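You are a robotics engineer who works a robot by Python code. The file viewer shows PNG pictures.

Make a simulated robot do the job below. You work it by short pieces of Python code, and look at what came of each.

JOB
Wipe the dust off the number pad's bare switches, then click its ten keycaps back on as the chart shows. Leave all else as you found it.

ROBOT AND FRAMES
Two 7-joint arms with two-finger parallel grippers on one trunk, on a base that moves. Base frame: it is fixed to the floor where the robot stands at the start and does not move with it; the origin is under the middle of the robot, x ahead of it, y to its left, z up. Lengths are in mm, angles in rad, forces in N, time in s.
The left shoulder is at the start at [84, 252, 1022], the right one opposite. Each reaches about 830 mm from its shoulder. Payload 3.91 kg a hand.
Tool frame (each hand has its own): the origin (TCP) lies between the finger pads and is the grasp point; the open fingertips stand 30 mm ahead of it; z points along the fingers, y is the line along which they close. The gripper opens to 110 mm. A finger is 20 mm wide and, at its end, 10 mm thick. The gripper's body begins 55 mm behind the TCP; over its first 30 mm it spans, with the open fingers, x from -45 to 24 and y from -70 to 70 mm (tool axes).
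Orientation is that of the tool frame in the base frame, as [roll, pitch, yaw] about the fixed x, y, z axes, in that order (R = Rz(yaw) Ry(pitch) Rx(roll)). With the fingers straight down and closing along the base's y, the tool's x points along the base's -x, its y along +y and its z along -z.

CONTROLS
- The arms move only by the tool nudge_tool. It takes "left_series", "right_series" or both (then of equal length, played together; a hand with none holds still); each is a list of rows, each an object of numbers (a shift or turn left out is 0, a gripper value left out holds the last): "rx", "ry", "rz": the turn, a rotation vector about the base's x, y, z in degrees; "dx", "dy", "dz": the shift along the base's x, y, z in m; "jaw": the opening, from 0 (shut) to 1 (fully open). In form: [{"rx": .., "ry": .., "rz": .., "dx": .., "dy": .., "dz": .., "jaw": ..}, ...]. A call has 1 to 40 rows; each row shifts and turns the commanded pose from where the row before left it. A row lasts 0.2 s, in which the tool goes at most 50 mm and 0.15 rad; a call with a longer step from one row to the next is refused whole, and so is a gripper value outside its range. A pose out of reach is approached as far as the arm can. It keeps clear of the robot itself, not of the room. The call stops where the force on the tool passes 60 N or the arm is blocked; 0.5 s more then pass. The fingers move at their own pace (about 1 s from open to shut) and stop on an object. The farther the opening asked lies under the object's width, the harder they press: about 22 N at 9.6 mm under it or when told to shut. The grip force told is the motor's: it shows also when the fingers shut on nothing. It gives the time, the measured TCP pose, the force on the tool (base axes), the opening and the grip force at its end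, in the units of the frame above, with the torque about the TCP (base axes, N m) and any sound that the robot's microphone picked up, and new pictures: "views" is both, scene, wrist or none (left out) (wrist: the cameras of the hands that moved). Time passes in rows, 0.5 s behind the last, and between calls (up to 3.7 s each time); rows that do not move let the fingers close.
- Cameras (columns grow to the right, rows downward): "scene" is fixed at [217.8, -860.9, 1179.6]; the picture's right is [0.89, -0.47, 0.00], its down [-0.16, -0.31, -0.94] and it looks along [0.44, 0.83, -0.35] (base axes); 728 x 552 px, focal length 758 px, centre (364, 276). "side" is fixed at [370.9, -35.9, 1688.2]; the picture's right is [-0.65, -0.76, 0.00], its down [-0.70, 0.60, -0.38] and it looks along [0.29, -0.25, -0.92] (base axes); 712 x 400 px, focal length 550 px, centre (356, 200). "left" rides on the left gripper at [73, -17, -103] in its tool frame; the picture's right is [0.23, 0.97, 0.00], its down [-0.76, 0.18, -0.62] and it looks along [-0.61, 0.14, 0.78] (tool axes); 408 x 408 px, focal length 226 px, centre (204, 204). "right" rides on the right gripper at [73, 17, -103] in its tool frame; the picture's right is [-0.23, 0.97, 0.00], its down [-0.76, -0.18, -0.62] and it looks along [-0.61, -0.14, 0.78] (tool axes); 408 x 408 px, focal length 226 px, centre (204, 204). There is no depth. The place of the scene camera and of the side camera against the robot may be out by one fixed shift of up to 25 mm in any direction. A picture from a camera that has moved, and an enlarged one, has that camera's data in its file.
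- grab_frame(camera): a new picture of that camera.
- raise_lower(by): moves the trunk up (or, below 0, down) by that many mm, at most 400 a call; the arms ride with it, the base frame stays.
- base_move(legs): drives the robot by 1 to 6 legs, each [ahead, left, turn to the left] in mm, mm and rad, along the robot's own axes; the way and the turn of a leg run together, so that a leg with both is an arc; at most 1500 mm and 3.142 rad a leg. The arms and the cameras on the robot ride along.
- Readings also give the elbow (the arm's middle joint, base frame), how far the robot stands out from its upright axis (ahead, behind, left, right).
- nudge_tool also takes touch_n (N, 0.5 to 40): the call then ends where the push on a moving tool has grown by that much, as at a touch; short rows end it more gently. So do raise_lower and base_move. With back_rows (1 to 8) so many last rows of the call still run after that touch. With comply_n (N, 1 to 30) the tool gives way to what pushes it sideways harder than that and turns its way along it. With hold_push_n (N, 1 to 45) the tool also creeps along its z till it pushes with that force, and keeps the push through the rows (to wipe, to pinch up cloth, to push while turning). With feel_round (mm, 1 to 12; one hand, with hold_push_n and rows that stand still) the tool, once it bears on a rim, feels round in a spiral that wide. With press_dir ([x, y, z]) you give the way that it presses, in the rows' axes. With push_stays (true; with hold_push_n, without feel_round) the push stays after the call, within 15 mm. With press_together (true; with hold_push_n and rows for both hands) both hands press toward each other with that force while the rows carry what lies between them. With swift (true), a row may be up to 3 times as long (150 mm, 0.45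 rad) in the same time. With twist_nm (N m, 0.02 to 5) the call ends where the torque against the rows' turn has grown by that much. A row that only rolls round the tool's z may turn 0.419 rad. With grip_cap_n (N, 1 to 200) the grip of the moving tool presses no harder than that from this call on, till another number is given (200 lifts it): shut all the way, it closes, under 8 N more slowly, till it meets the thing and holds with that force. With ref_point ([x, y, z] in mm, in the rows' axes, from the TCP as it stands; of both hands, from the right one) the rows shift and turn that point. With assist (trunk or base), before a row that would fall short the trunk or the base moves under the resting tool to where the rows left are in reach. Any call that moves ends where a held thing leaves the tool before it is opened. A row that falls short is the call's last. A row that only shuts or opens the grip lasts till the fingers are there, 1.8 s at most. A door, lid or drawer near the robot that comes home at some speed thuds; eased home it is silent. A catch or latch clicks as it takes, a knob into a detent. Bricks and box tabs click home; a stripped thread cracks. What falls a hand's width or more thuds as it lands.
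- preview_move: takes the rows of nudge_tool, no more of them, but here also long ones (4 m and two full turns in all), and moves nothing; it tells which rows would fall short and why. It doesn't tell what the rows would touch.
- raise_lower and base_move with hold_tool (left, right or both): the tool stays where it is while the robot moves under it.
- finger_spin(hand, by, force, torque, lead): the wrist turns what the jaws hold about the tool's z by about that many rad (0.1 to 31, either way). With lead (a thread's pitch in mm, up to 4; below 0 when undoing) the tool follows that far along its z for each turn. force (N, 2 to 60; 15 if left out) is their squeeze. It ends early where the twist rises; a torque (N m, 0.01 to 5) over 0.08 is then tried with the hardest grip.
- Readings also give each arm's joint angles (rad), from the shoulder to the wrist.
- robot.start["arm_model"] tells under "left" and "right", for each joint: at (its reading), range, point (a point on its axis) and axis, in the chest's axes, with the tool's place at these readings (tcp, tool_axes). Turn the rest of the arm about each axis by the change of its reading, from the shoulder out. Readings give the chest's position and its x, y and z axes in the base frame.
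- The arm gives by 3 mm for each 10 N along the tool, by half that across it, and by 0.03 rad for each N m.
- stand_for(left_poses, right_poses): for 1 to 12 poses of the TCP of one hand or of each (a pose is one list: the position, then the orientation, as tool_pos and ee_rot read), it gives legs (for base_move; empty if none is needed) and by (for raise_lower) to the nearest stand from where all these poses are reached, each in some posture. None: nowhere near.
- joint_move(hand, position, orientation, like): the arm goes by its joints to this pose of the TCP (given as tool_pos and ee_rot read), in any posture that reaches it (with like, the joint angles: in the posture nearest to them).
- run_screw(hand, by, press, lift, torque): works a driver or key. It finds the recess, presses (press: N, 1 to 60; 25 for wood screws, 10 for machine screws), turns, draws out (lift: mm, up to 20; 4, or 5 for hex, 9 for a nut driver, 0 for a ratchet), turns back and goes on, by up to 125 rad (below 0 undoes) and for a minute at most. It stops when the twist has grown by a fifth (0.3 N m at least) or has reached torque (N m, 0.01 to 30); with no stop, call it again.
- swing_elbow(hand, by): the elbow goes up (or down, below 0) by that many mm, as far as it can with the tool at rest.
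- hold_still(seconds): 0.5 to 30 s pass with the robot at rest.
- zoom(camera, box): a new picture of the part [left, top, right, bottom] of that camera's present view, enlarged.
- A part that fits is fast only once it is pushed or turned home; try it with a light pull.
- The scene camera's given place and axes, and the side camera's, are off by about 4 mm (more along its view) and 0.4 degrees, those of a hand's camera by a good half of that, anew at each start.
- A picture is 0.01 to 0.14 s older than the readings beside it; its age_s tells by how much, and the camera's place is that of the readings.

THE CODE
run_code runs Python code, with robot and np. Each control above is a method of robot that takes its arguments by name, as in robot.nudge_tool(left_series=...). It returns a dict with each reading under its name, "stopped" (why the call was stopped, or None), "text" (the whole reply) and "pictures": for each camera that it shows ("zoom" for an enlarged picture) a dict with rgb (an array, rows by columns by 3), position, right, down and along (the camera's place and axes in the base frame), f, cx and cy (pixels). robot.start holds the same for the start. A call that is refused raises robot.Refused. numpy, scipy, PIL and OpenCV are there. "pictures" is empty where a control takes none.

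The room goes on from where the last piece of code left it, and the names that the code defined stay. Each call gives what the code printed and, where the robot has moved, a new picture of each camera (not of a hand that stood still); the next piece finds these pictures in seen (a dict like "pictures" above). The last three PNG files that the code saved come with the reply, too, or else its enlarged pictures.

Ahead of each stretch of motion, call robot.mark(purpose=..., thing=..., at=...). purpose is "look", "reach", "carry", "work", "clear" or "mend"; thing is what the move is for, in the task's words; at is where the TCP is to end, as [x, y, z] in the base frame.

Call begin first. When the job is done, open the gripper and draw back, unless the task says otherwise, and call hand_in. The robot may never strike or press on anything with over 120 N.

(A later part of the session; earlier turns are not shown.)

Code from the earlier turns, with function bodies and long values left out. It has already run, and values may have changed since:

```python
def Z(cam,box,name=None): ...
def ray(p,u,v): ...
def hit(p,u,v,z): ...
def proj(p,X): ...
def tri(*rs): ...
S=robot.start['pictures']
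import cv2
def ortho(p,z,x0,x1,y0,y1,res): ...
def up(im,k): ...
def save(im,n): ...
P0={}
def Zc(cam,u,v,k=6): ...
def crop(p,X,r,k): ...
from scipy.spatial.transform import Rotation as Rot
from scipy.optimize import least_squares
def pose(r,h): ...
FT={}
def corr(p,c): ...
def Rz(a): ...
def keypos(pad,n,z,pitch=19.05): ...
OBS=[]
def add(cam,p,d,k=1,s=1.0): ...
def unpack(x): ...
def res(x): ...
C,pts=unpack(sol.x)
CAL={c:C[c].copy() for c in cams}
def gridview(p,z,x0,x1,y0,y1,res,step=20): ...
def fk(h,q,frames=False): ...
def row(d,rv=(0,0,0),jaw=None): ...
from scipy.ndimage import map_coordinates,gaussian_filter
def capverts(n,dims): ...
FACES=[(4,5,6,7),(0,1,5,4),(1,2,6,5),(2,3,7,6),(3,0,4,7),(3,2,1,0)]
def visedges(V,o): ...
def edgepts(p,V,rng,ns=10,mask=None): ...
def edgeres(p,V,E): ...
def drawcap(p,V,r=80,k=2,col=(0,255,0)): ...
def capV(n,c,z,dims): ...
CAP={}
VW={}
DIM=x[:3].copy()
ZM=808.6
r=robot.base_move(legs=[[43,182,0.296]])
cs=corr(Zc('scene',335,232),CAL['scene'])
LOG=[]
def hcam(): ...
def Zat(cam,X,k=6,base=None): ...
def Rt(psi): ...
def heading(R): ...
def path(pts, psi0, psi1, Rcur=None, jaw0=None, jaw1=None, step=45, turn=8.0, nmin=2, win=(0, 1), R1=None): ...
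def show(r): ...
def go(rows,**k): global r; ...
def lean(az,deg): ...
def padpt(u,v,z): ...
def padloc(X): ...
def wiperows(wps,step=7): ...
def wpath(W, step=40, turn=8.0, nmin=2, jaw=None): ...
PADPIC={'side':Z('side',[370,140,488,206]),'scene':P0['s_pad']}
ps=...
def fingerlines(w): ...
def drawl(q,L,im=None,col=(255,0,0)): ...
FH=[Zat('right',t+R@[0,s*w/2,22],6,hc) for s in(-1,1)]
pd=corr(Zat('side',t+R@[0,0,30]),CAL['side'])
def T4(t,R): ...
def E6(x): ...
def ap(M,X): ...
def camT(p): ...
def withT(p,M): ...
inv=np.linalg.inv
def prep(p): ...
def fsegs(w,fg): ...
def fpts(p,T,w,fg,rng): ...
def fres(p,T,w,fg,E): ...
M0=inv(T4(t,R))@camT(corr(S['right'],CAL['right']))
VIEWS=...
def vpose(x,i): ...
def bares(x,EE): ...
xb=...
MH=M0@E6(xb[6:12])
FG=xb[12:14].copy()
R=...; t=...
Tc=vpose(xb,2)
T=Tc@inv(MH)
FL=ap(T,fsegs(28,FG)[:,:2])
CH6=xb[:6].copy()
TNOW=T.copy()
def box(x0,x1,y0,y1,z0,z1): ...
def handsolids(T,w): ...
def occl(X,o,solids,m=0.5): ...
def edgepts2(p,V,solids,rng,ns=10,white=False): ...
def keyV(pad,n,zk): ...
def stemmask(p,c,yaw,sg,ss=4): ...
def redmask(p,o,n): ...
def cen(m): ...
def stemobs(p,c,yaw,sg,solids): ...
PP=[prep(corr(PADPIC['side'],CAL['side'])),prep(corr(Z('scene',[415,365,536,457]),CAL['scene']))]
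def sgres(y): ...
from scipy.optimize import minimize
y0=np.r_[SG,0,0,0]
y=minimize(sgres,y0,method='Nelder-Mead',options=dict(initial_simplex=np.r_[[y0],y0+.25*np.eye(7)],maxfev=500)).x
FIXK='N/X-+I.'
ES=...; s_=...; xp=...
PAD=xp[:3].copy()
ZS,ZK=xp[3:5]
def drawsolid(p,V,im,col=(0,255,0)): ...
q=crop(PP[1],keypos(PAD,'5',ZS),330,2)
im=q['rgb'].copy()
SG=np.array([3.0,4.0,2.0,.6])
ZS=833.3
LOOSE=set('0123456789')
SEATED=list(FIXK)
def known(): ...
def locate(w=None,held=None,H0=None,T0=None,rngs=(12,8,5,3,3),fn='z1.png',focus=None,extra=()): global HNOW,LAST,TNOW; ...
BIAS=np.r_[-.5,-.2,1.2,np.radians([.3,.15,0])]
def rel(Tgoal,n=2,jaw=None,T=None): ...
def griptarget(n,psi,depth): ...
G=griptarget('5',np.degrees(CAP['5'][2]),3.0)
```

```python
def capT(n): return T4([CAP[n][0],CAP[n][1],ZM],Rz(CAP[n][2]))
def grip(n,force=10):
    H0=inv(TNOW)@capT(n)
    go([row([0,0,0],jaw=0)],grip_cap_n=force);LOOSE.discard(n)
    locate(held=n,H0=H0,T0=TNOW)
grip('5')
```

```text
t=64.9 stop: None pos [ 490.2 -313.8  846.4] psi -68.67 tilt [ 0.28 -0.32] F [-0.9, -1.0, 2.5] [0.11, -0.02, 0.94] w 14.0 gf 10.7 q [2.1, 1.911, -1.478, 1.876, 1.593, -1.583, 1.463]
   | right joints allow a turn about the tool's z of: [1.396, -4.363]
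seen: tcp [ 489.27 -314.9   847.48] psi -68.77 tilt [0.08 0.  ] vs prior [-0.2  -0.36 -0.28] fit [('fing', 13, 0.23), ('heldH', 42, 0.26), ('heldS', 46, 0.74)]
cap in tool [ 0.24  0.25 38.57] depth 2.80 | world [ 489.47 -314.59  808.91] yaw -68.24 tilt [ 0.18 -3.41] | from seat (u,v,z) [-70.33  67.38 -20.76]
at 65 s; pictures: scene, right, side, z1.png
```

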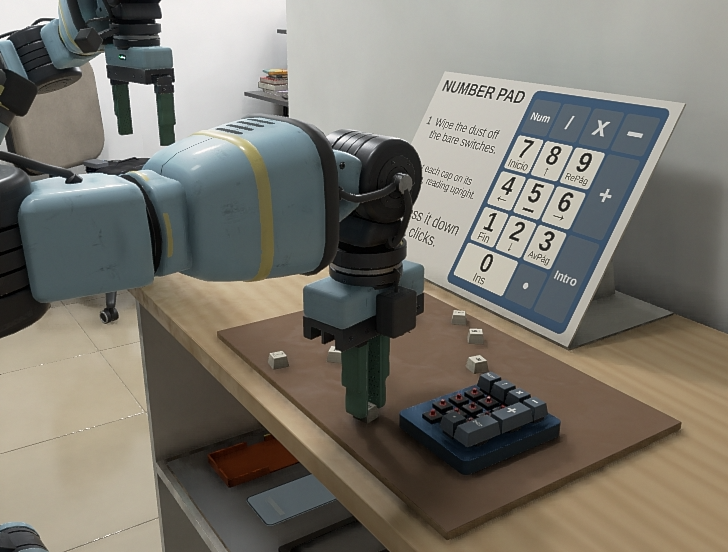

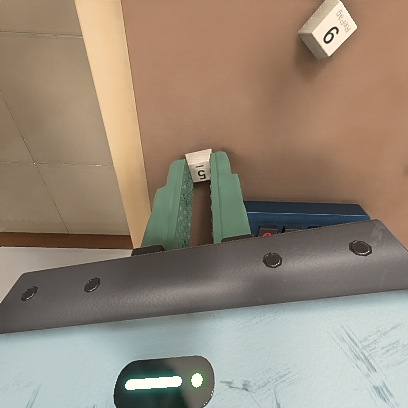

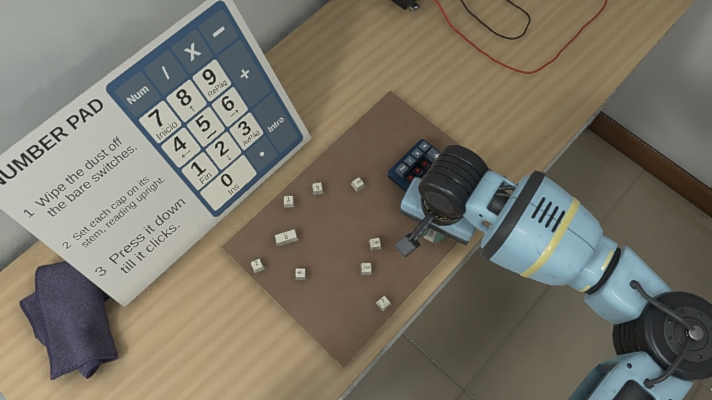

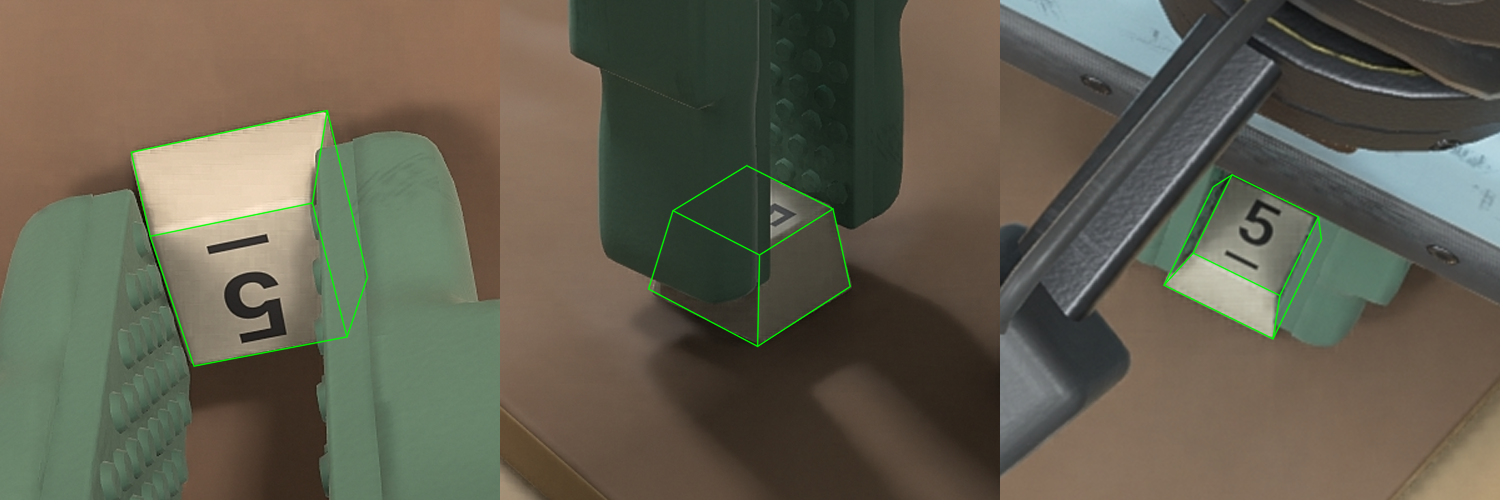

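```python
def prep(p):
    a=p['rgb'].astype(float);p['g']=gaussian_filter(a.mean(2),0.8);p['gr']=gaussian_filter(a[...,1]-(a[...,0]+a[...,2])/2,1.0)
    p['c']=[gaussian_filter(a[...,k],0.9) for k in range(3)];return p
def edgepts2(p,V,solids,rng,ns=10,white=False,silonly=False):
    g=p['g'];uv=proj(p,V);cen_=uv.mean(0);out=[]
    if ((V-p['position'])@p['along']).min()<5: return out
    for (a,b),sil in visedges(V,p['position']):
        d=uv[b]-uv[a];l=np.linalg.norm(d)
        if l<8 or (silonly and not sil): continue
        nn=np.array([d[1],-d[0]])/l
        if nn@(uv[a]-cen_)<0: nn=-nn
        X=V[a]+np.linspace(.1,.9,ns)[:,None]*(V[b]-V[a]);oc=occl(X,p['position'],solids,.3)
        for c in proj(p,X[~oc]):
            ts=np.arange(-rng-1,rng+1.01,.25);Q=c+ts[:,None]*nn
            if Q.min()<2 or Q[:,0].max()>g.shape[1]-2 or Q[:,1].max()>g.shape[0]-2: continue
            gr=np.array([np.gradient(gaussian_filter(map_coordinates(ch,[Q[:,1]-.5,Q[:,0]-.5],order=1),2))*4 for ch in p['c']])
            m=gr.mean(0);sc=np.sqrt(m**2+4*((gr-m)**2).sum(0))
            k=np.argmax(sc*np.exp(-.5*(ts/rng)**2))
            if sc[k]>4 and 3<k<len(ts)-4: out.append((a,b,Q[k]))
    return out
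def legend(p,Cw,ret=False):
    g=np.arange(-5.9,5.91,.08);X=np.stack(list(np.meshgrid(g,g,indexing='ij'))+[np.full((len(g),len(g)),DIM[2])],-1)
    uv=proj(p,ap(Cw,X));a=map_coordinates(p['rgb'].astype(float).mean(2),[uv[...,1]-.5,uv[...,0]-.5],order=1).astype(np.float32)
    bg=cv2.morphologyEx(cv2.GaussianBlur(a,(0,0),1.5),cv2.MORPH_CLOSE,np.ones((25,25),np.uint8));m=np.clip((1-a/bg-.3)/.2,0,1)
    nl,lab,stt,_=cv2.connectedComponentsWithStats((m>0).astype(np.uint8))
    if nl<2: return None,0
    k=1+np.argmax(stt[1:,4]);m=m*(lab==k)
    return (X*m[...,None]).sum((0,1))/m.sum(),m.sum()*.0064
LEG={'5':legend(withT(LOG[7][2],vpose(xb,2)),capT('5'))};print(LEG,legend(VW['5'][0],capT('5')))
def locate(w=None,held=None,H0=None,T0=None,rngs=(12,8,5,3,3),fn='z1.png',focus=None,extra=(),flat=False,hs_=(.5,1.5)):
    """true tool pose by sight; with held, also the cap's pose in the tool frame"""
    global TNOW,HNOW,LAST
    w=r['right_gripper_width'] if w is None else w
    raw=robot.grab_frame(camera='right')['pictures']['right']
    Tr=T4(*pose(r,'right'));Tc=camT(raw)@E6(CH6)@inv(MH)
    Tp=T4((Tr[:3,3]+Tc[:3,3])/2+BIAS[:3],Rot.from_rotvec(BIAS[3:]).as_matrix()@Rot.from_matrix([Tr[:3,:3],Tc[:3,:3]]).mean().as_matrix())
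    T=Tp if T0 is None else T0;K=known();full=withT(raw,T@MH);hs=handsolids(T,w)
    cand=[]
    for k,V in K.items():
        uv=proj(full,V)
        if ((V-full['position'])@full['along']).min()>20 and uv.min()>2 and uv.max()<406 and occl(V[4:],full['position'],hs).sum()<=2: cand.append((np.linalg.norm(V.mean(0)-T[:3,3]),k))
    cand=[k for d,k in sorted(cand)[:7] if d<130]
    hp=[(k,prep(Zat('right',K[k].mean(0),6 if k[1] not in '0+I' else 4.5,full))) for k in cand]
    tip=ap(T,[0,0,30]);fp=[prep(corr(Zat(c,tip),CAL[c])) for c in('scene','side')]
    hz=prep(Zat('right',ap(T,[0,0,33]),6 if held!='0' else 4.5,full))
    x=np.zeros(12)
    def st(x): return T@E6(x[:6]),(H0@E6(x[6:]) if held else None)
    for rng in rngs:
        Ti,Hi=st(x);hs=handsolids(Ti,w)+list(extra);HV=[ap(Ti@Hi,capverts(held,DIM))] if held else []
        E1=[edgepts2(withT(p,Ti@MH),K[k],hs+HV+[v for j,v in K.items() if j!=k and np.linalg.norm(v[0]-K[k][0])<60],rng) for k,p in hp]
        E2=fpts(fp[0],Ti,w,FG,rng);Lg=[]
        if held:
            E3=[edgepts2(p,HV[0],hs+list(K.values()),rng*s,14,True,True) for p,s in((withT(hz,Ti@MH),1),(fp[0],1),(fp[1],.7))]
            for i,p in((0,withT(hz,Ti@MH)),(2,fp[1])):
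                if occl(ap(Ti@Hi,LEG[held][0]+np.array([[3.6,2.6,0],[3.6,-2.6,0],[-3.6,2.6,0],[-3.6,-2.6,0]])),p['position'],hs,0).any(): continue
                c,ar=legend(p,Ti@Hi)
                if .7<ar/LEG[held][1]<1.3: Lg.append((i,proj(p,ap(Ti@Hi,c))))
            if not any(i==2 for i,_ in Lg): E3[2]=[]
        def f(x,parts=False):
            Ti,Hi=st(x);o=[.6*edgeres(withT(p,Ti@MH),K[k],E) for (k,p),E in zip(hp,E1)]+[fres(fp[0],Ti,w,FG,E2)];lg=np.zeros(0)
            if held:
                V=ap(Ti@Hi,capverts(held,DIM));ps_=(withT(hz,Ti@MH),fp[0],fp[1]);o+=[edgeres(p,V,E) for p,E in zip(ps_,E3)]
                if Lg: lg=np.concatenate([proj(ps_[i],ap(Ti@Hi,LEG[held][0]))-uv for i,uv in Lg])
            if parts: return o+[lg]
            o=np.concatenate(o);c=max(.7,rng/4);o=np.sign(o)*c*np.sqrt(np.log1p((o/c)**2))
            fl=np.r_[((Ti@Hi)[2,3]-ZM)/.03,(Ti@Hi)[:2,2]/.001] if flat else []
            return np.r_[o,3*lg,fl,(Ti[:3,3]-Tp[:3,3])/.8,Rot.from_matrix(Ti[:3,:3]@Tp[:3,:3].T).as_rotvec()/np.radians(.07),x[6:9]/hs_[0],x[9:]/np.radians(hs_[1])]
        x=least_squares(f,x,x_scale=np.r_[[1]*3,[.01]*3,[1]*3,[.05]*3]).x
    TNOW,Hi=st(x);o=f(x,True)
    print('seen: tcp',TNOW[:3,3],'psi %.2f'%heading(TNOW[:3,:3]),'tilt',np.degrees(TNOW[:2,2]),'vs prior',TNOW[:3,3]-Tp[:3,3],'fit',[(k,len(a),round(float(np.median(np.abs(a))),2)) for k,a in zip([k[1] for k in cand]+['fing','heldH','heldS','heldD','leg'],o) if len(a)])
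    if held:
        HNOW=Hi;Cw=TNOW@Hi
        print('  cap in tool',Hi[:3,3],'depth %.2f'%(30-ap(Hi,[0,0,DIM[2]])[2]),'tilt',np.degrees(Hi[:2,2]),'| world yaw %.2f'%np.degrees(np.arctan2(Cw[1,0],Cw[0,0])),'tilt',np.degrees(Cw[:2,2]),'| from seat (u,v,z)',padloc(Cw[:3,3])-padloc(keypos(PAD,held,ZK-DIM[2])))
    LAST=dict(hz=withT(hz,TNOW@MH),fp=fp,hp=hp);tiles=[]
    if focus and focus[0]=='c':
        for k,p in hp:
            if k==focus: LEG[k[1]]=legend(withT(p,TNOW@MH),capT(k[1]))
    for p,rr in((LAST['hz'],200),(fp[0],200),(fp[1],133.4)):
        q=crop(p,ap(TNOW,[0,0,33]),rr,250/rr);im=q['rgb'].copy()
        if held: drawsolid(q,ap(TNOW@Hi,capverts(held,DIM)),im)
        if focus: drawsolid(q,K[focus],im,(0,255,255))
        tiles.append(cv2.resize(im,(500,500)))
    if fn: save(np.hstack(tiles),fn)
locate(held='5',H0=inv(TNOW)@capT('5'),T0=TNOW,flat=True,fn='z2.png')
def seatT(n,dz): return T4(keypos(PAD,n,ZK-DIM[2]+dz),Rz(PAD[2]))
def carry(n,psi,dz=11):
    G=seatT(n,dz)@inv(HNOW);ps1=heading(G[:3,:3]);ps1+=360*np.round((psi-ps1)/360);assert abs(ps1-psi)<5
    t=TNOW[:3,3];g=G[:3,3];d=g-t;d[2]=0;L=np.linalg.norm(d);u=d/L;zt=892
    pts_=[t,t+[0,0,18]+u*1,np.r_[(t+u*min(30,.3*L))[:2],zt-6],np.r_[(g-u*min(25,.25*L))[:2],zt],g]
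    rows=path(pts_,heading(TNOW[:3,:3]),ps1,TNOW[:3,:3],step=42,turn=8.3,win=(.04,1))
    pv=robot.preview_move(right_series=rows)['text'];print(len(rows),pv);assert pv.startswith('every')
    robot.mark(purpose='carry',thing='keycap '+n,at=g.tolist());go(rows)
    locate(held=n,H0=HNOW)
carry('5',6)
```

```text
{'5': (array([ 2.35, -0.02, 11.38]), np.float32(17.348093))} (array([ 2.25, -0.06, 11.38]), np.float32(14.502169))
seen: tcp [ 489.51 -314.69  847.38] psi -68.78 tilt [0.08 0.01] vs prior [ 0.03 -0.14 -0.38] fit [('fing', 15, 0.27), ('heldH', 30, 0.25), ('heldS', 36, 0.24), ('leg', 2, 0.08)]
  cap in tool [-0.12 -0.01 38.78] depth 2.61 tilt [-0.02  0.08] | world yaw -68.49 tilt [ 0.01 -0.  ] | from seat (u,v,z) [-70.23  67.16 -21.07]
12 every row is in reach
t=66.0 stop: stopped in row 4 (right hand): the held thing left the tool; the commanded pose is now the measured one pos [ 493.2 -316.5  869.6] psi -55.73 tilt [ 0.44 -0.18] F [0.5, 0.3, 0.7] None w 0.3 gf 17.2 q [2.101, 1.902, -1.407, 1.854, 1.614, -1.649, 1.225]
   | right joints allow a turn about the tool's z of: [1.745, -4.189]
   | stopped in row 4 (right hand): the held thing left the tool; the commanded pose is now the measured one
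seen: tcp [ 493.18 -317.76  871.23] psi -55.78 tilt [0.25 0.13] vs prior [ 0.52 -0.59  0.02] fit [('9', 89, 0.34), ('fing', 9, 0.28), ('heldH', 5, 0.43), ('heldS', 7, 1.02)]
  cap in tool [ 0.24 -0.79 40.02] depth 1.36 tilt [-0.69 -1.39] | world yaw -56.10 tilt [-1.01 -1.48] | from seat (u,v,z) [-67.6   63.75   1.53]
at 66 s; pictures: scene, right, side, z2.png, z1.png
```

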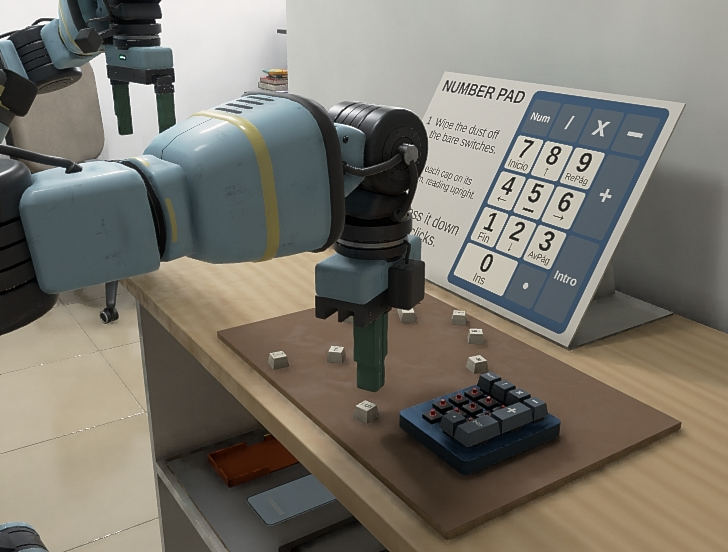

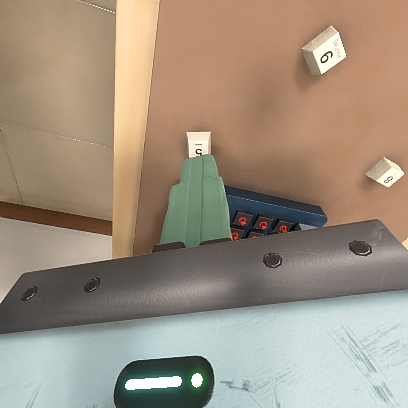

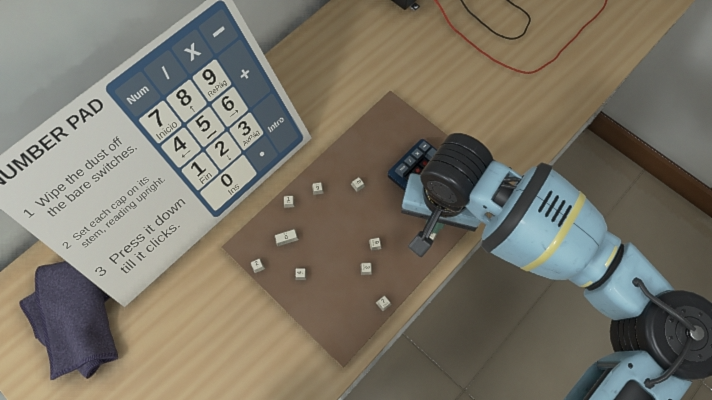

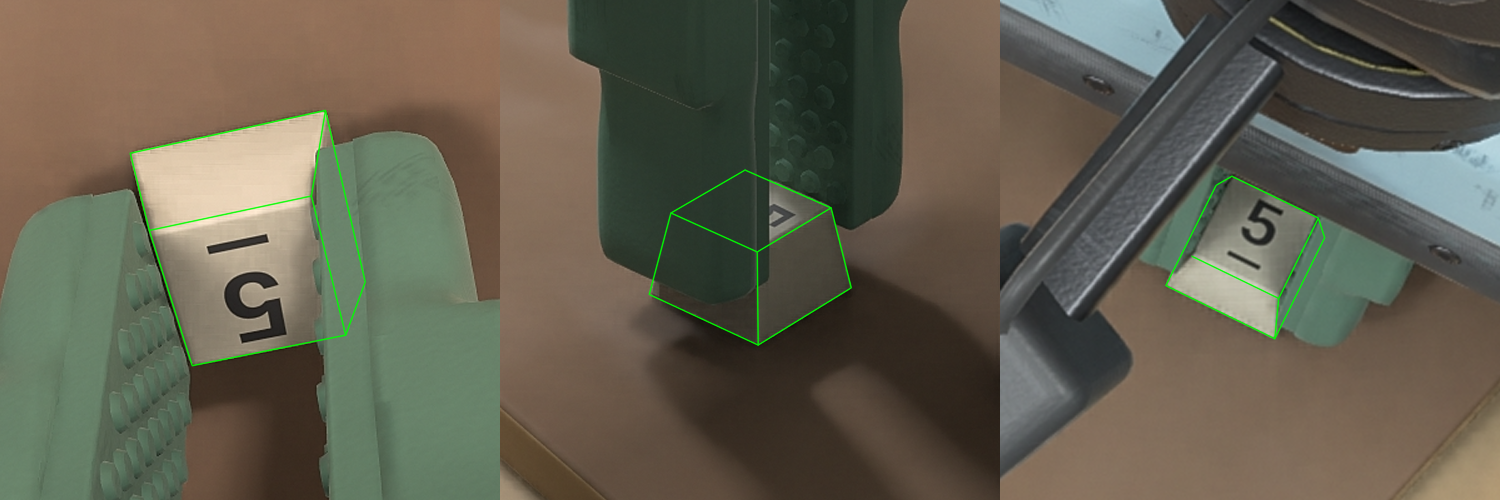

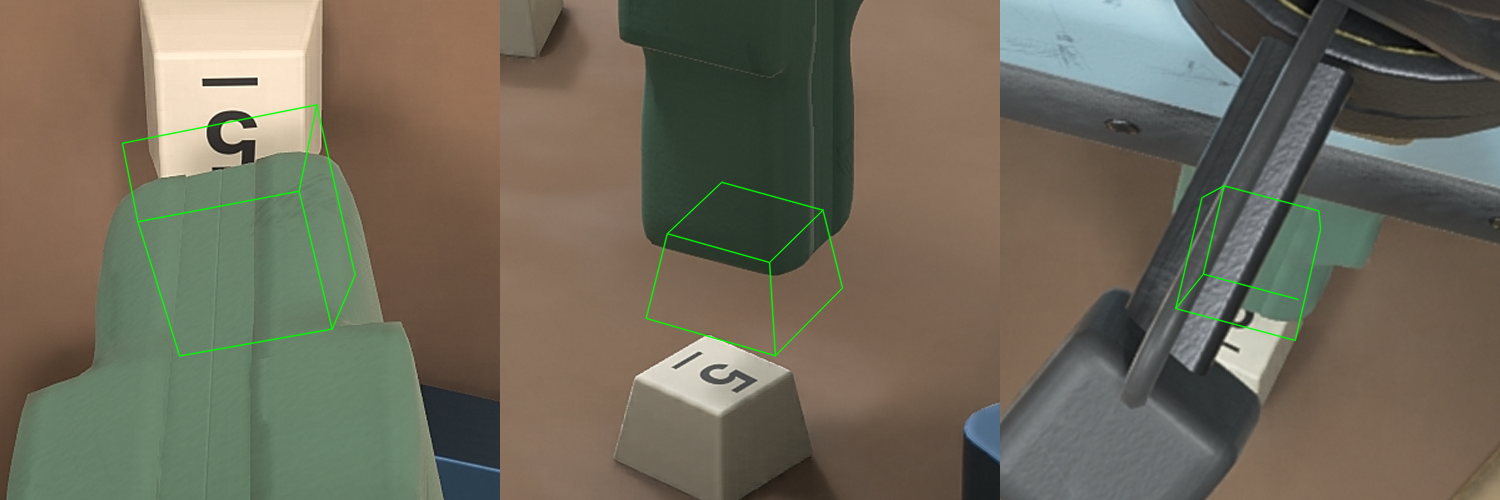

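```python
def refit(n,pics,rngs=(10,6,3,3)):
    c=CAP[n].copy();hs=handsolids(TNOW,r['right_gripper_width'])
    for rng in rngs:
        E=[edgepts2(p,capV(n,c,ZM,DIM),hs,rng) for p in pics]
        s_=least_squares(lambda c:np.concatenate([edgeres(p,capV(n,c,ZM,DIM),e) for p,e in zip(pics,E)]),c,loss='cauchy',f_scale=max(1,rng/4),x_scale=[1,1,.1]);c=s_.x
    print(n,'moved',(c-CAP[n])*[1,1,57.3],np.median(np.abs(s_.fun)));CAP[n]=c
refit('5',[LAST['fp'][0]],(16,10,6,3,3));LOOSE.add('5');locate(focus=('c','5'),fn='z2.png')
LEG['5']=legend(withT(LOG[7][2],vpose(xb,2)),T4([489.82,-314.6,ZM],Rz(np.radians(-68.7))))
```

```text
5 moved [0.41 0.27 1.09] 0.257110992903046
seen: tcp [ 493.13 -317.48  870.54] psi -56.00 tilt [0.29 0.12] vs prior [ 0.46 -0.31 -0.68] fit [('5', 62, 0.54), ('9', 90, 0.3), ('fing', 10, 1.9)]
at 66 s; pictures: z2.png
```

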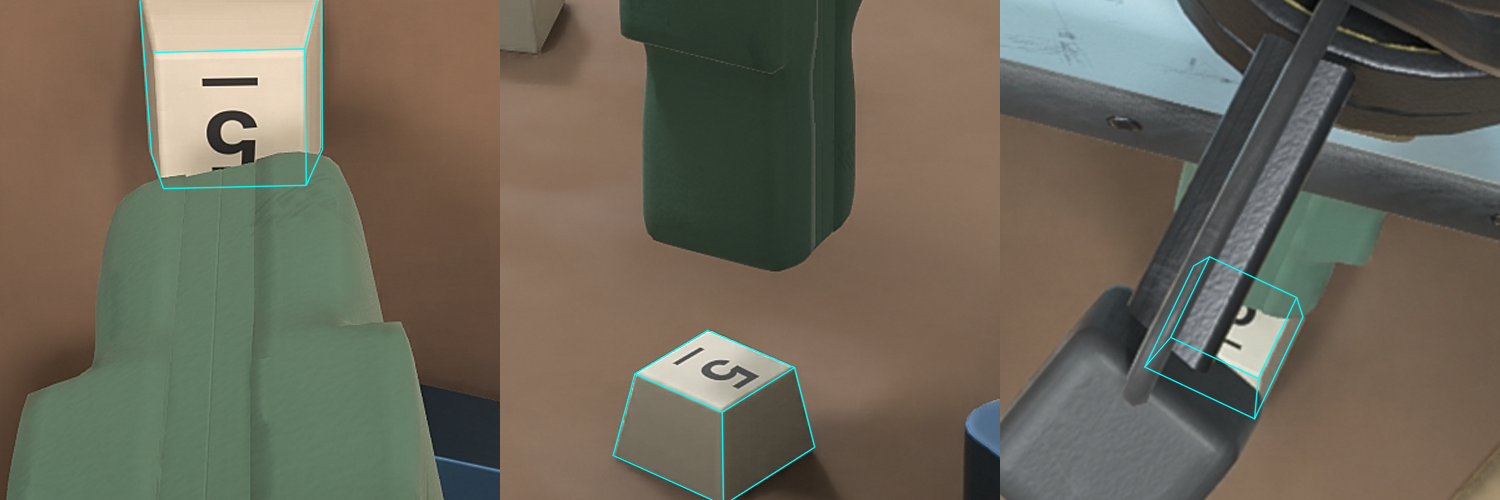

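```python
G=griptarget('5',np.degrees(CAP['5'][2]),5.7)
robot.mark(purpose='mend',thing='keycap 5',at=G[:3,3].tolist())
d=G[:3,3]-TNOW[:3,3];rv=np.degrees(Rot.from_matrix(G[:3,:3]@TNOW[:3,:3].T).as_rotvec())
rows=[row([d[0]*a,d[1]*a,d[2]*b],rv*a,26/110) for a,b in((.4,.1),(.4,.2),(.2,.3),(0,.25),(0,.15))]
go(rows,grip_cap_n=200);print(G[:3,3]);locate(26,focus=('c','5'),fn='z2.png')
def grip(n,force=4):
    H0=inv(TNOW)@capT(n);H0[1,3]=0;print('depth before %.2f'%(30-ap(H0,[0,0,DIM[2]])[2]))
    go([row([0,0,0],jaw=0)],grip_cap_n=force);LOOSE.discard(n)
    locate(held=n,H0=H0,T0=TNOW,flat=True)
grip('5',4)
```

```text
t=67.5 stop: None pos [ 490.6 -313.7  843.8] psi -67.41 tilt [ 0.2  -0.41] F [0.3, 0.5, 0.4] None w 26.1 gf 0.0 q [2.059, 1.913, -1.457, 1.88, 1.602, -1.56, 1.442]
   | right joints allow a turn about the tool's z of: [1.571, -4.363]
[ 490.23 -314.33  844.28]
seen: tcp [ 489.74 -313.62  844.69] psi -67.39 tilt [ 0.09 -0.01] vs prior [-0.2   0.7  -0.21] fit [('5', 86, 0.31), ('fing', 38, 0.25)]
depth before 5.29
t=68.6 stop: None pos [ 490.7 -313.6  844.3] psi -67.41 tilt [ 0.28 -0.44] F [1.3, -0.7, 1.7] [0.0, 0.14, 0.48] w 15.4 gf 4.9 q [2.059, 1.913, -1.456, 1.88, 1.602, -1.562, 1.44]
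   | right joints allow a turn about the tool's z of: [1.571, -4.363]
seen: tcp [ 489.69 -313.65  845.3 ] psi -67.39 tilt [ 0.15 -0.03] vs prior [-0.34  0.61 -0.11] fit [('fing', 15, 0.22), ('heldH', 42, 0.26), ('heldS', 34, 0.26), ('leg', 2, 0.31)]
  cap in tool [-0.86 -0.03 36.7 ] depth 4.68 tilt [-0.09  0.13] | world yaw -67.23 tilt [-0. -0.] | from seat (u,v,z) [-69.7   67.43 -21.07]
at 69 s; pictures: scene, right, side, z2.png, z1.png
```

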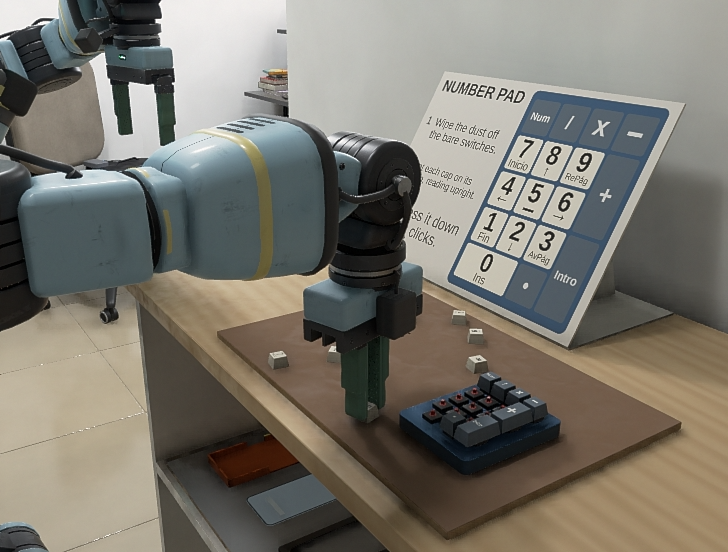

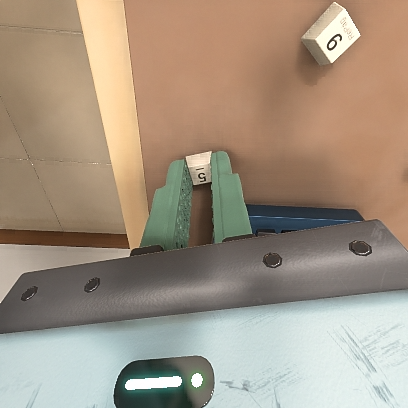

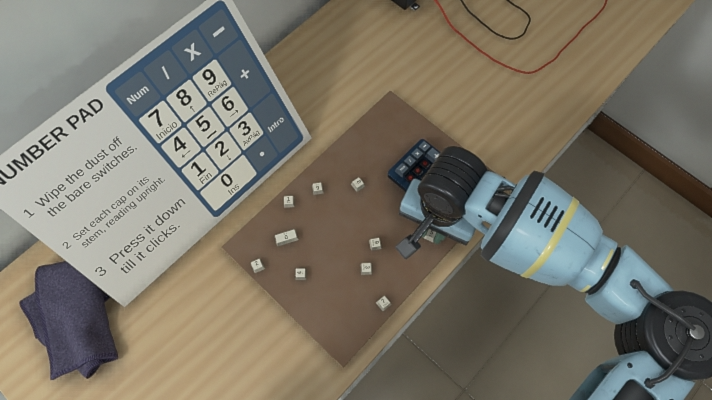

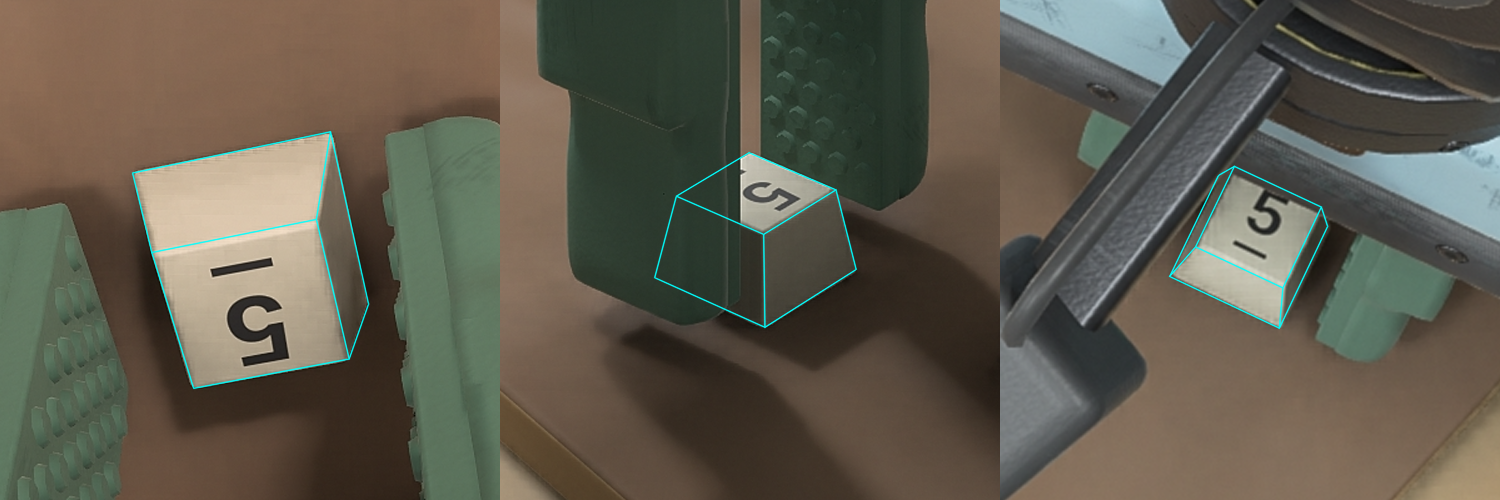

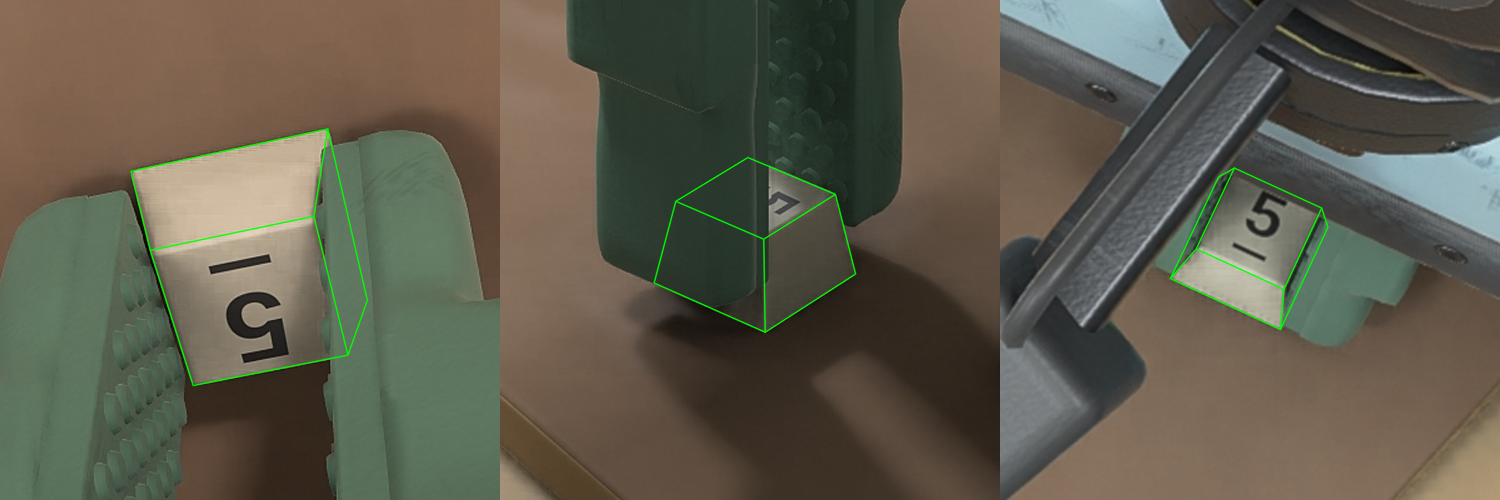

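```python
r=robot.hold_still(seconds=1.0);show(r);print(r['right_wrist_torque'])
locate(held='5',H0=HNOW,T0=TNOW,flat=True,fn=None)
save(np.hstack([up(LAST['hz']['rgb'],2),cv2.resize(crop(LAST['fp'][0],ap(TNOW,[0,0,30]),136,3)['rgb'],(816,816))]),'z1.png')
```

```text
t=69.6 stop: None pos [ 490.7 -313.6  844.3] psi -67.41 tilt [ 0.28 -0.44] F [0.3, -0.3, 2.2] [0.26, -0.02, 1.44] w 15.4 gf 4.9 q [2.059, 1.913, -1.456, 1.88, 1.602, -1.562, 1.44]
[0.0, 0.0, 0.01]
seen: tcp [ 489.71 -313.64  845.31] psi -67.39 tilt [ 0.15 -0.03] vs prior [-0.33  0.62 -0.09] fit [('fing', 17, 0.24), ('heldH', 42, 0.25), ('heldS', 34, 0.26), ('leg', 2, 0.31)]
  cap in tool [-0.87 -0.03 36.71] depth 4.67 tilt [-0.08  0.13] | world yaw -67.22 tilt [ 0. -0.] | from seat (u,v,z) [-69.69  67.43 -21.07]
at 70 s; pictures: scene, side, z1.png
```

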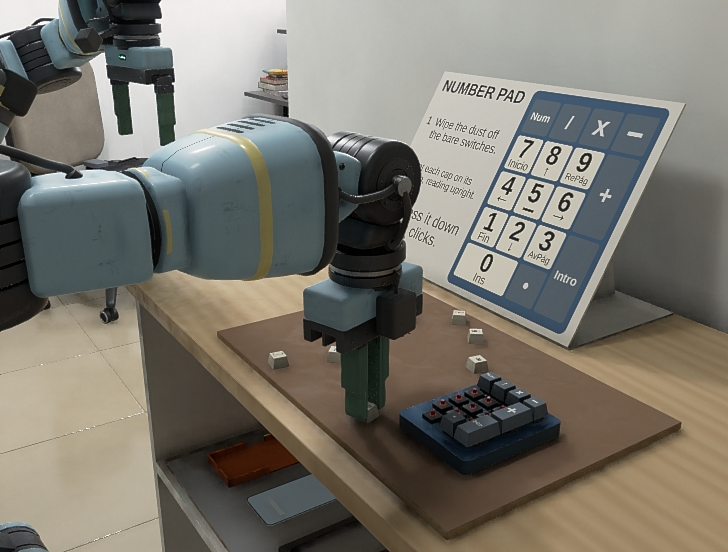

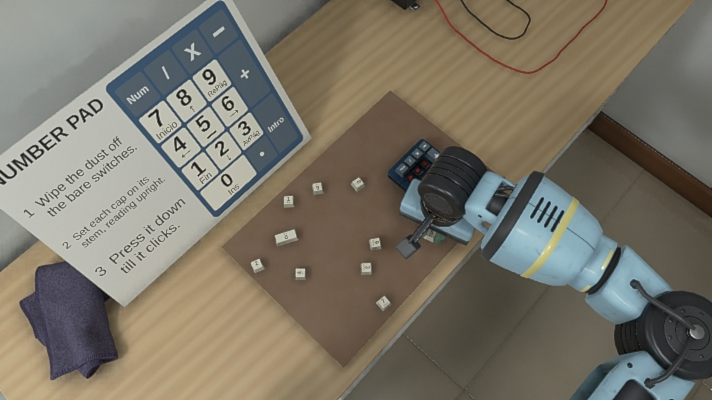

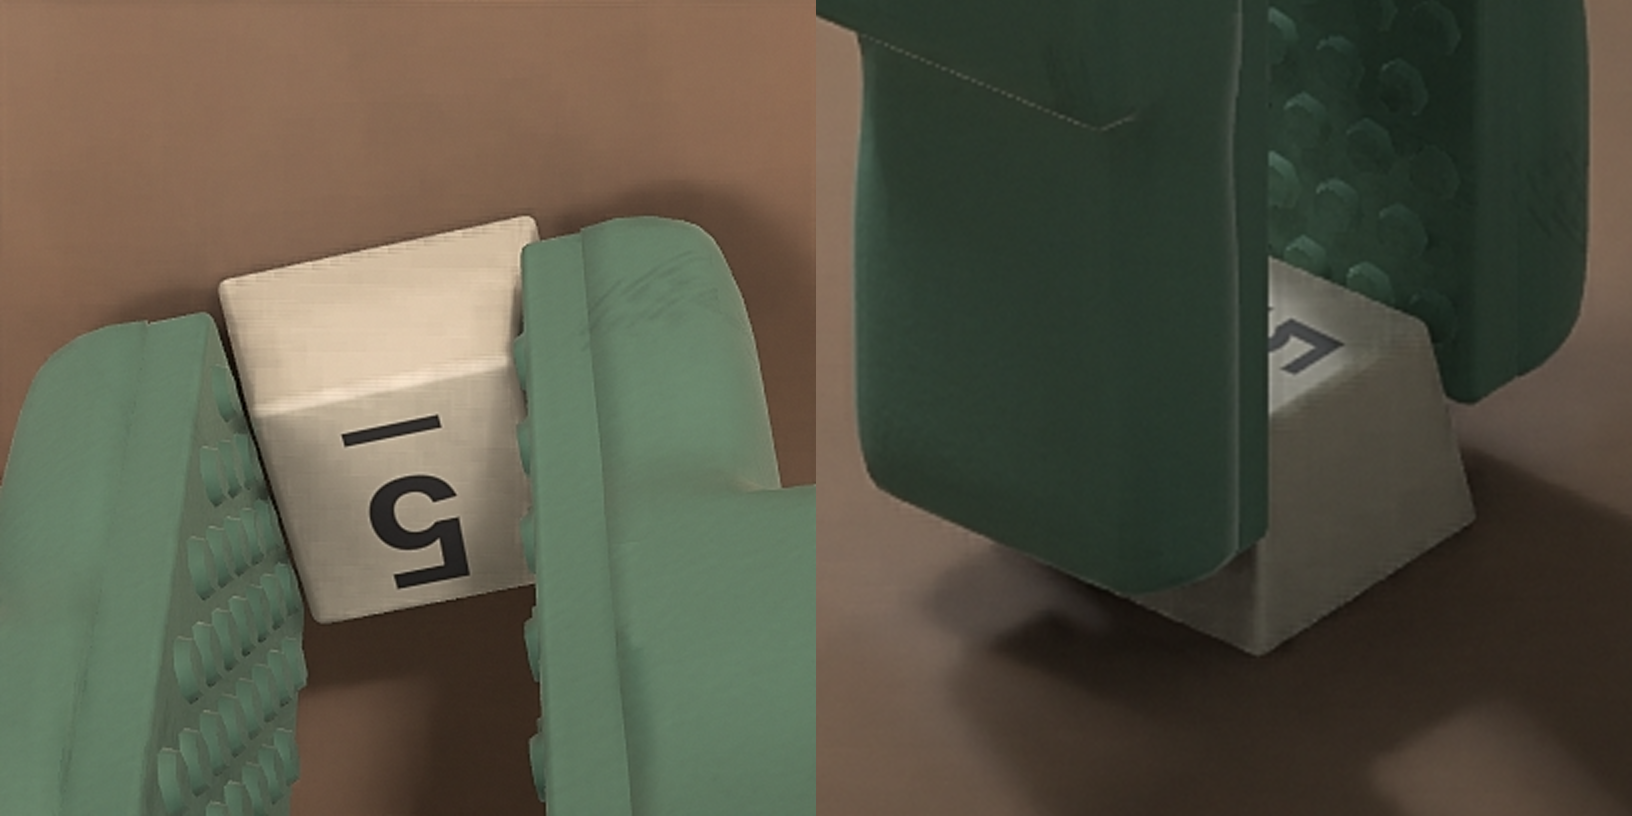

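```python
robot.mark(purpose='carry',thing='keycap 5',at=(TNOW[:3,3]+[0,0,5]).tolist())
go([row([0,0,5])])
locate(held='5',H0=HNOW,T0=T4([0,0,4.5],np.eye(3))@TNOW,hs_=(2,2),rngs=(16,12,8,5,3,3))
```

```text
t=70.6 stop: None pos [ 490.2 -314.   849.8] psi -67.41 tilt [ 0.22 -0.47] F [-0.7, -0.5, 0.2] None w 13.6 gf 3.4 q [2.061, 1.916, -1.443, 1.88, 1.606, -1.576, 1.438]
   | right joints allow a turn about the tool's z of: [1.571, -4.363]
seen: tcp [ 488.8  -314.57  850.24] psi -67.28 tilt [ 0.11 -0.04] vs prior [-0.1   0.47 -0.29] fit [('9', 85, 0.48), ('fing', 18, 0.39), ('heldH', 32, 0.21), ('heldS', 42, 0.15), ('leg', 2, 0.1)]
  cap in tool [-0.6  -0.07 41.53] depth -0.15 tilt [-0.18  0.36] | world yaw -67.07 tilt [0.3  0.01] | from seat (u,v,z) [-70.82  66.83 -20.96]
at 71 s; pictures: scene, right, side, z1.png
```

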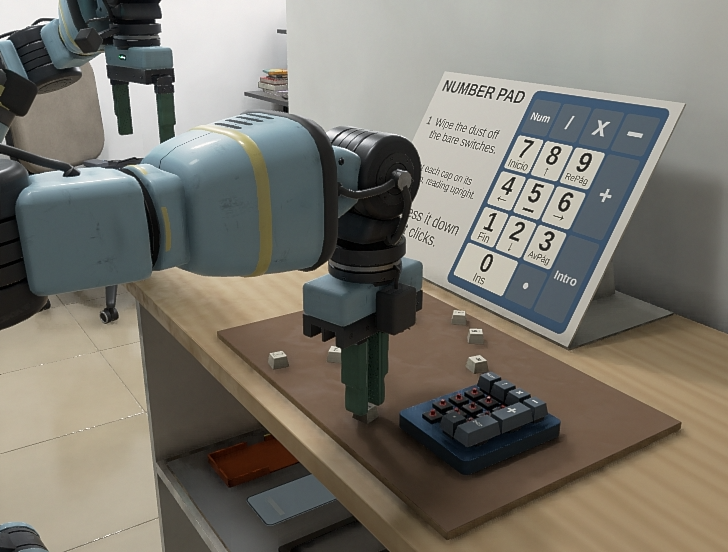

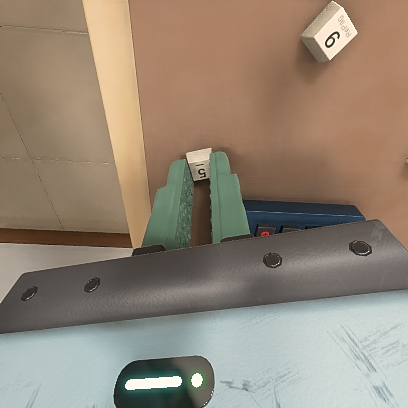

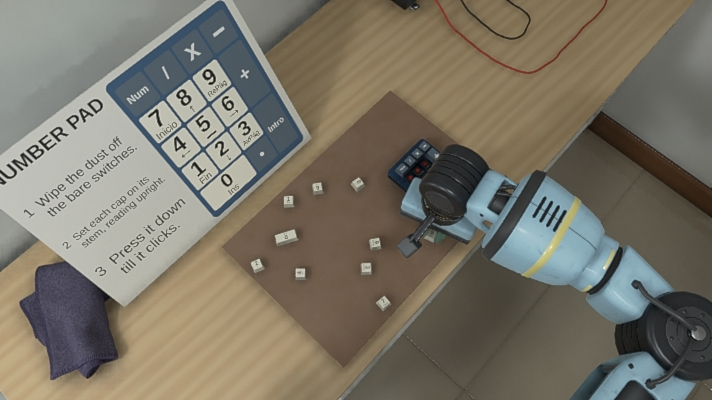

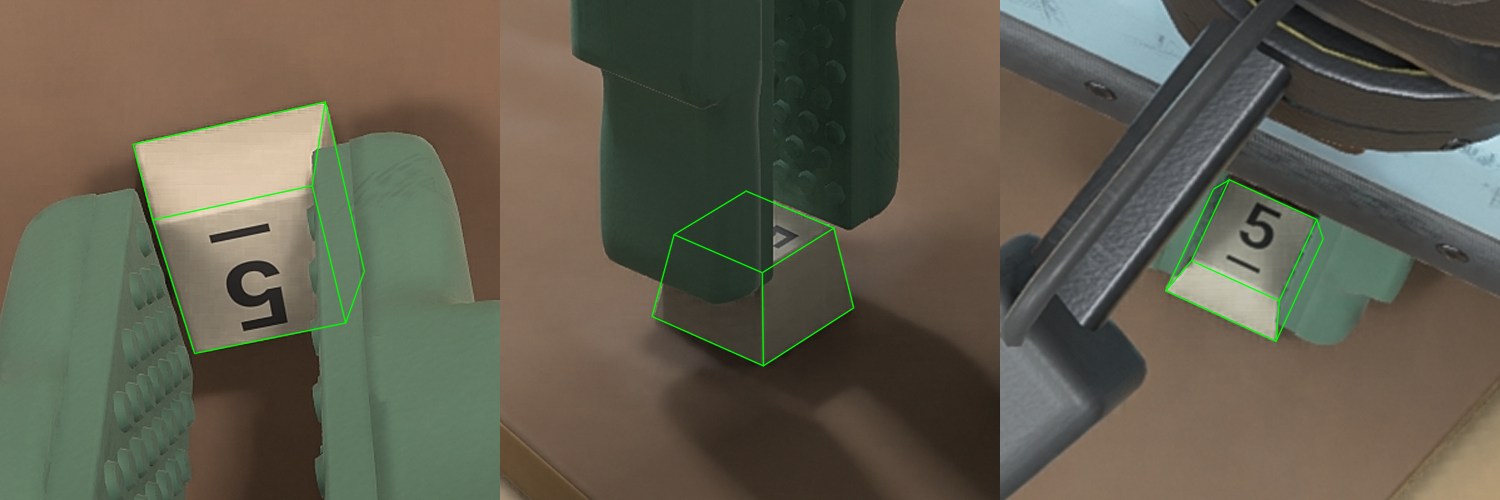

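```python
Cw=TNOW@HNOW;CAP['5']=np.r_[Cw[:2,3],np.arctan2(Cw[1,0],Cw[0,0])];LOOSE.add('5')
G=griptarget('5',np.degrees(CAP['5'][2]),10.0);d=G[:3,3]-TNOW[:3,3]
robot.mark(purpose='mend',thing='keycap 5',at=(G[:3,3]-[0,0,1.4]).tolist())
go([row([0,0,0],jaw=25/110),row([d[0],d[1],d[2]*.6]),row([0,0,d[2]*.4])],grip_cap_n=200)
locate(25,focus=('c','5'),fn='z2.png')
grip('5',1)
```

```text
t=71.8 stop: None pos [ 490.3 -314.9  838.5] psi -67.41 tilt [ 0.22 -0.47] F [0.8, 0.0, -0.1] None w 24.6 gf 0.0 q [2.047, 1.915, -1.468, 1.876, 1.599, -1.541, 1.436]
   | right joints allow a turn about the tool's z of: [1.571, -4.363]
seen: tcp [ 489.4  -315.02  839.34] psi -67.34 tilt [ 0.1  -0.04] vs prior [-0.5   0.17  0.52] fit [('5', 86, 0.29), ('fing', 30, 0.37)]
depth before 10.65
t=73.4 stop: None pos [ 490.3 -314.7  838.6] psi -67.41 tilt [ 0.22 -0.47] F [-1.4, -0.2, 1.7] [0.0, -0.02, 0.92] w 17.5 gf 2.0 q [2.047, 1.915, -1.466, 1.878, 1.599, -1.541, 1.438]
   | right joints allow a turn about the tool's z of: [1.571, -4.363]
seen: tcp [ 489.73 -314.77  839.02] psi -67.40 tilt [ 0.13 -0.07] vs prior [-0.15  0.29  0.13] fit [('fing', 13, 0.52), ('heldH', 52, 0.24), ('heldS', 36, 0.27), ('leg', 2, 0.23)]
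  cap in tool [-0.75 -0.03 30.42] depth 10.97 tilt [-0.11  0.09] | world yaw -67.20 tilt [-0. -0.] | from seat (u,v,z) [-69.84  66.4  -21.07]
at 73 s; pictures: scene, right, side, z2.png, z1.png
```

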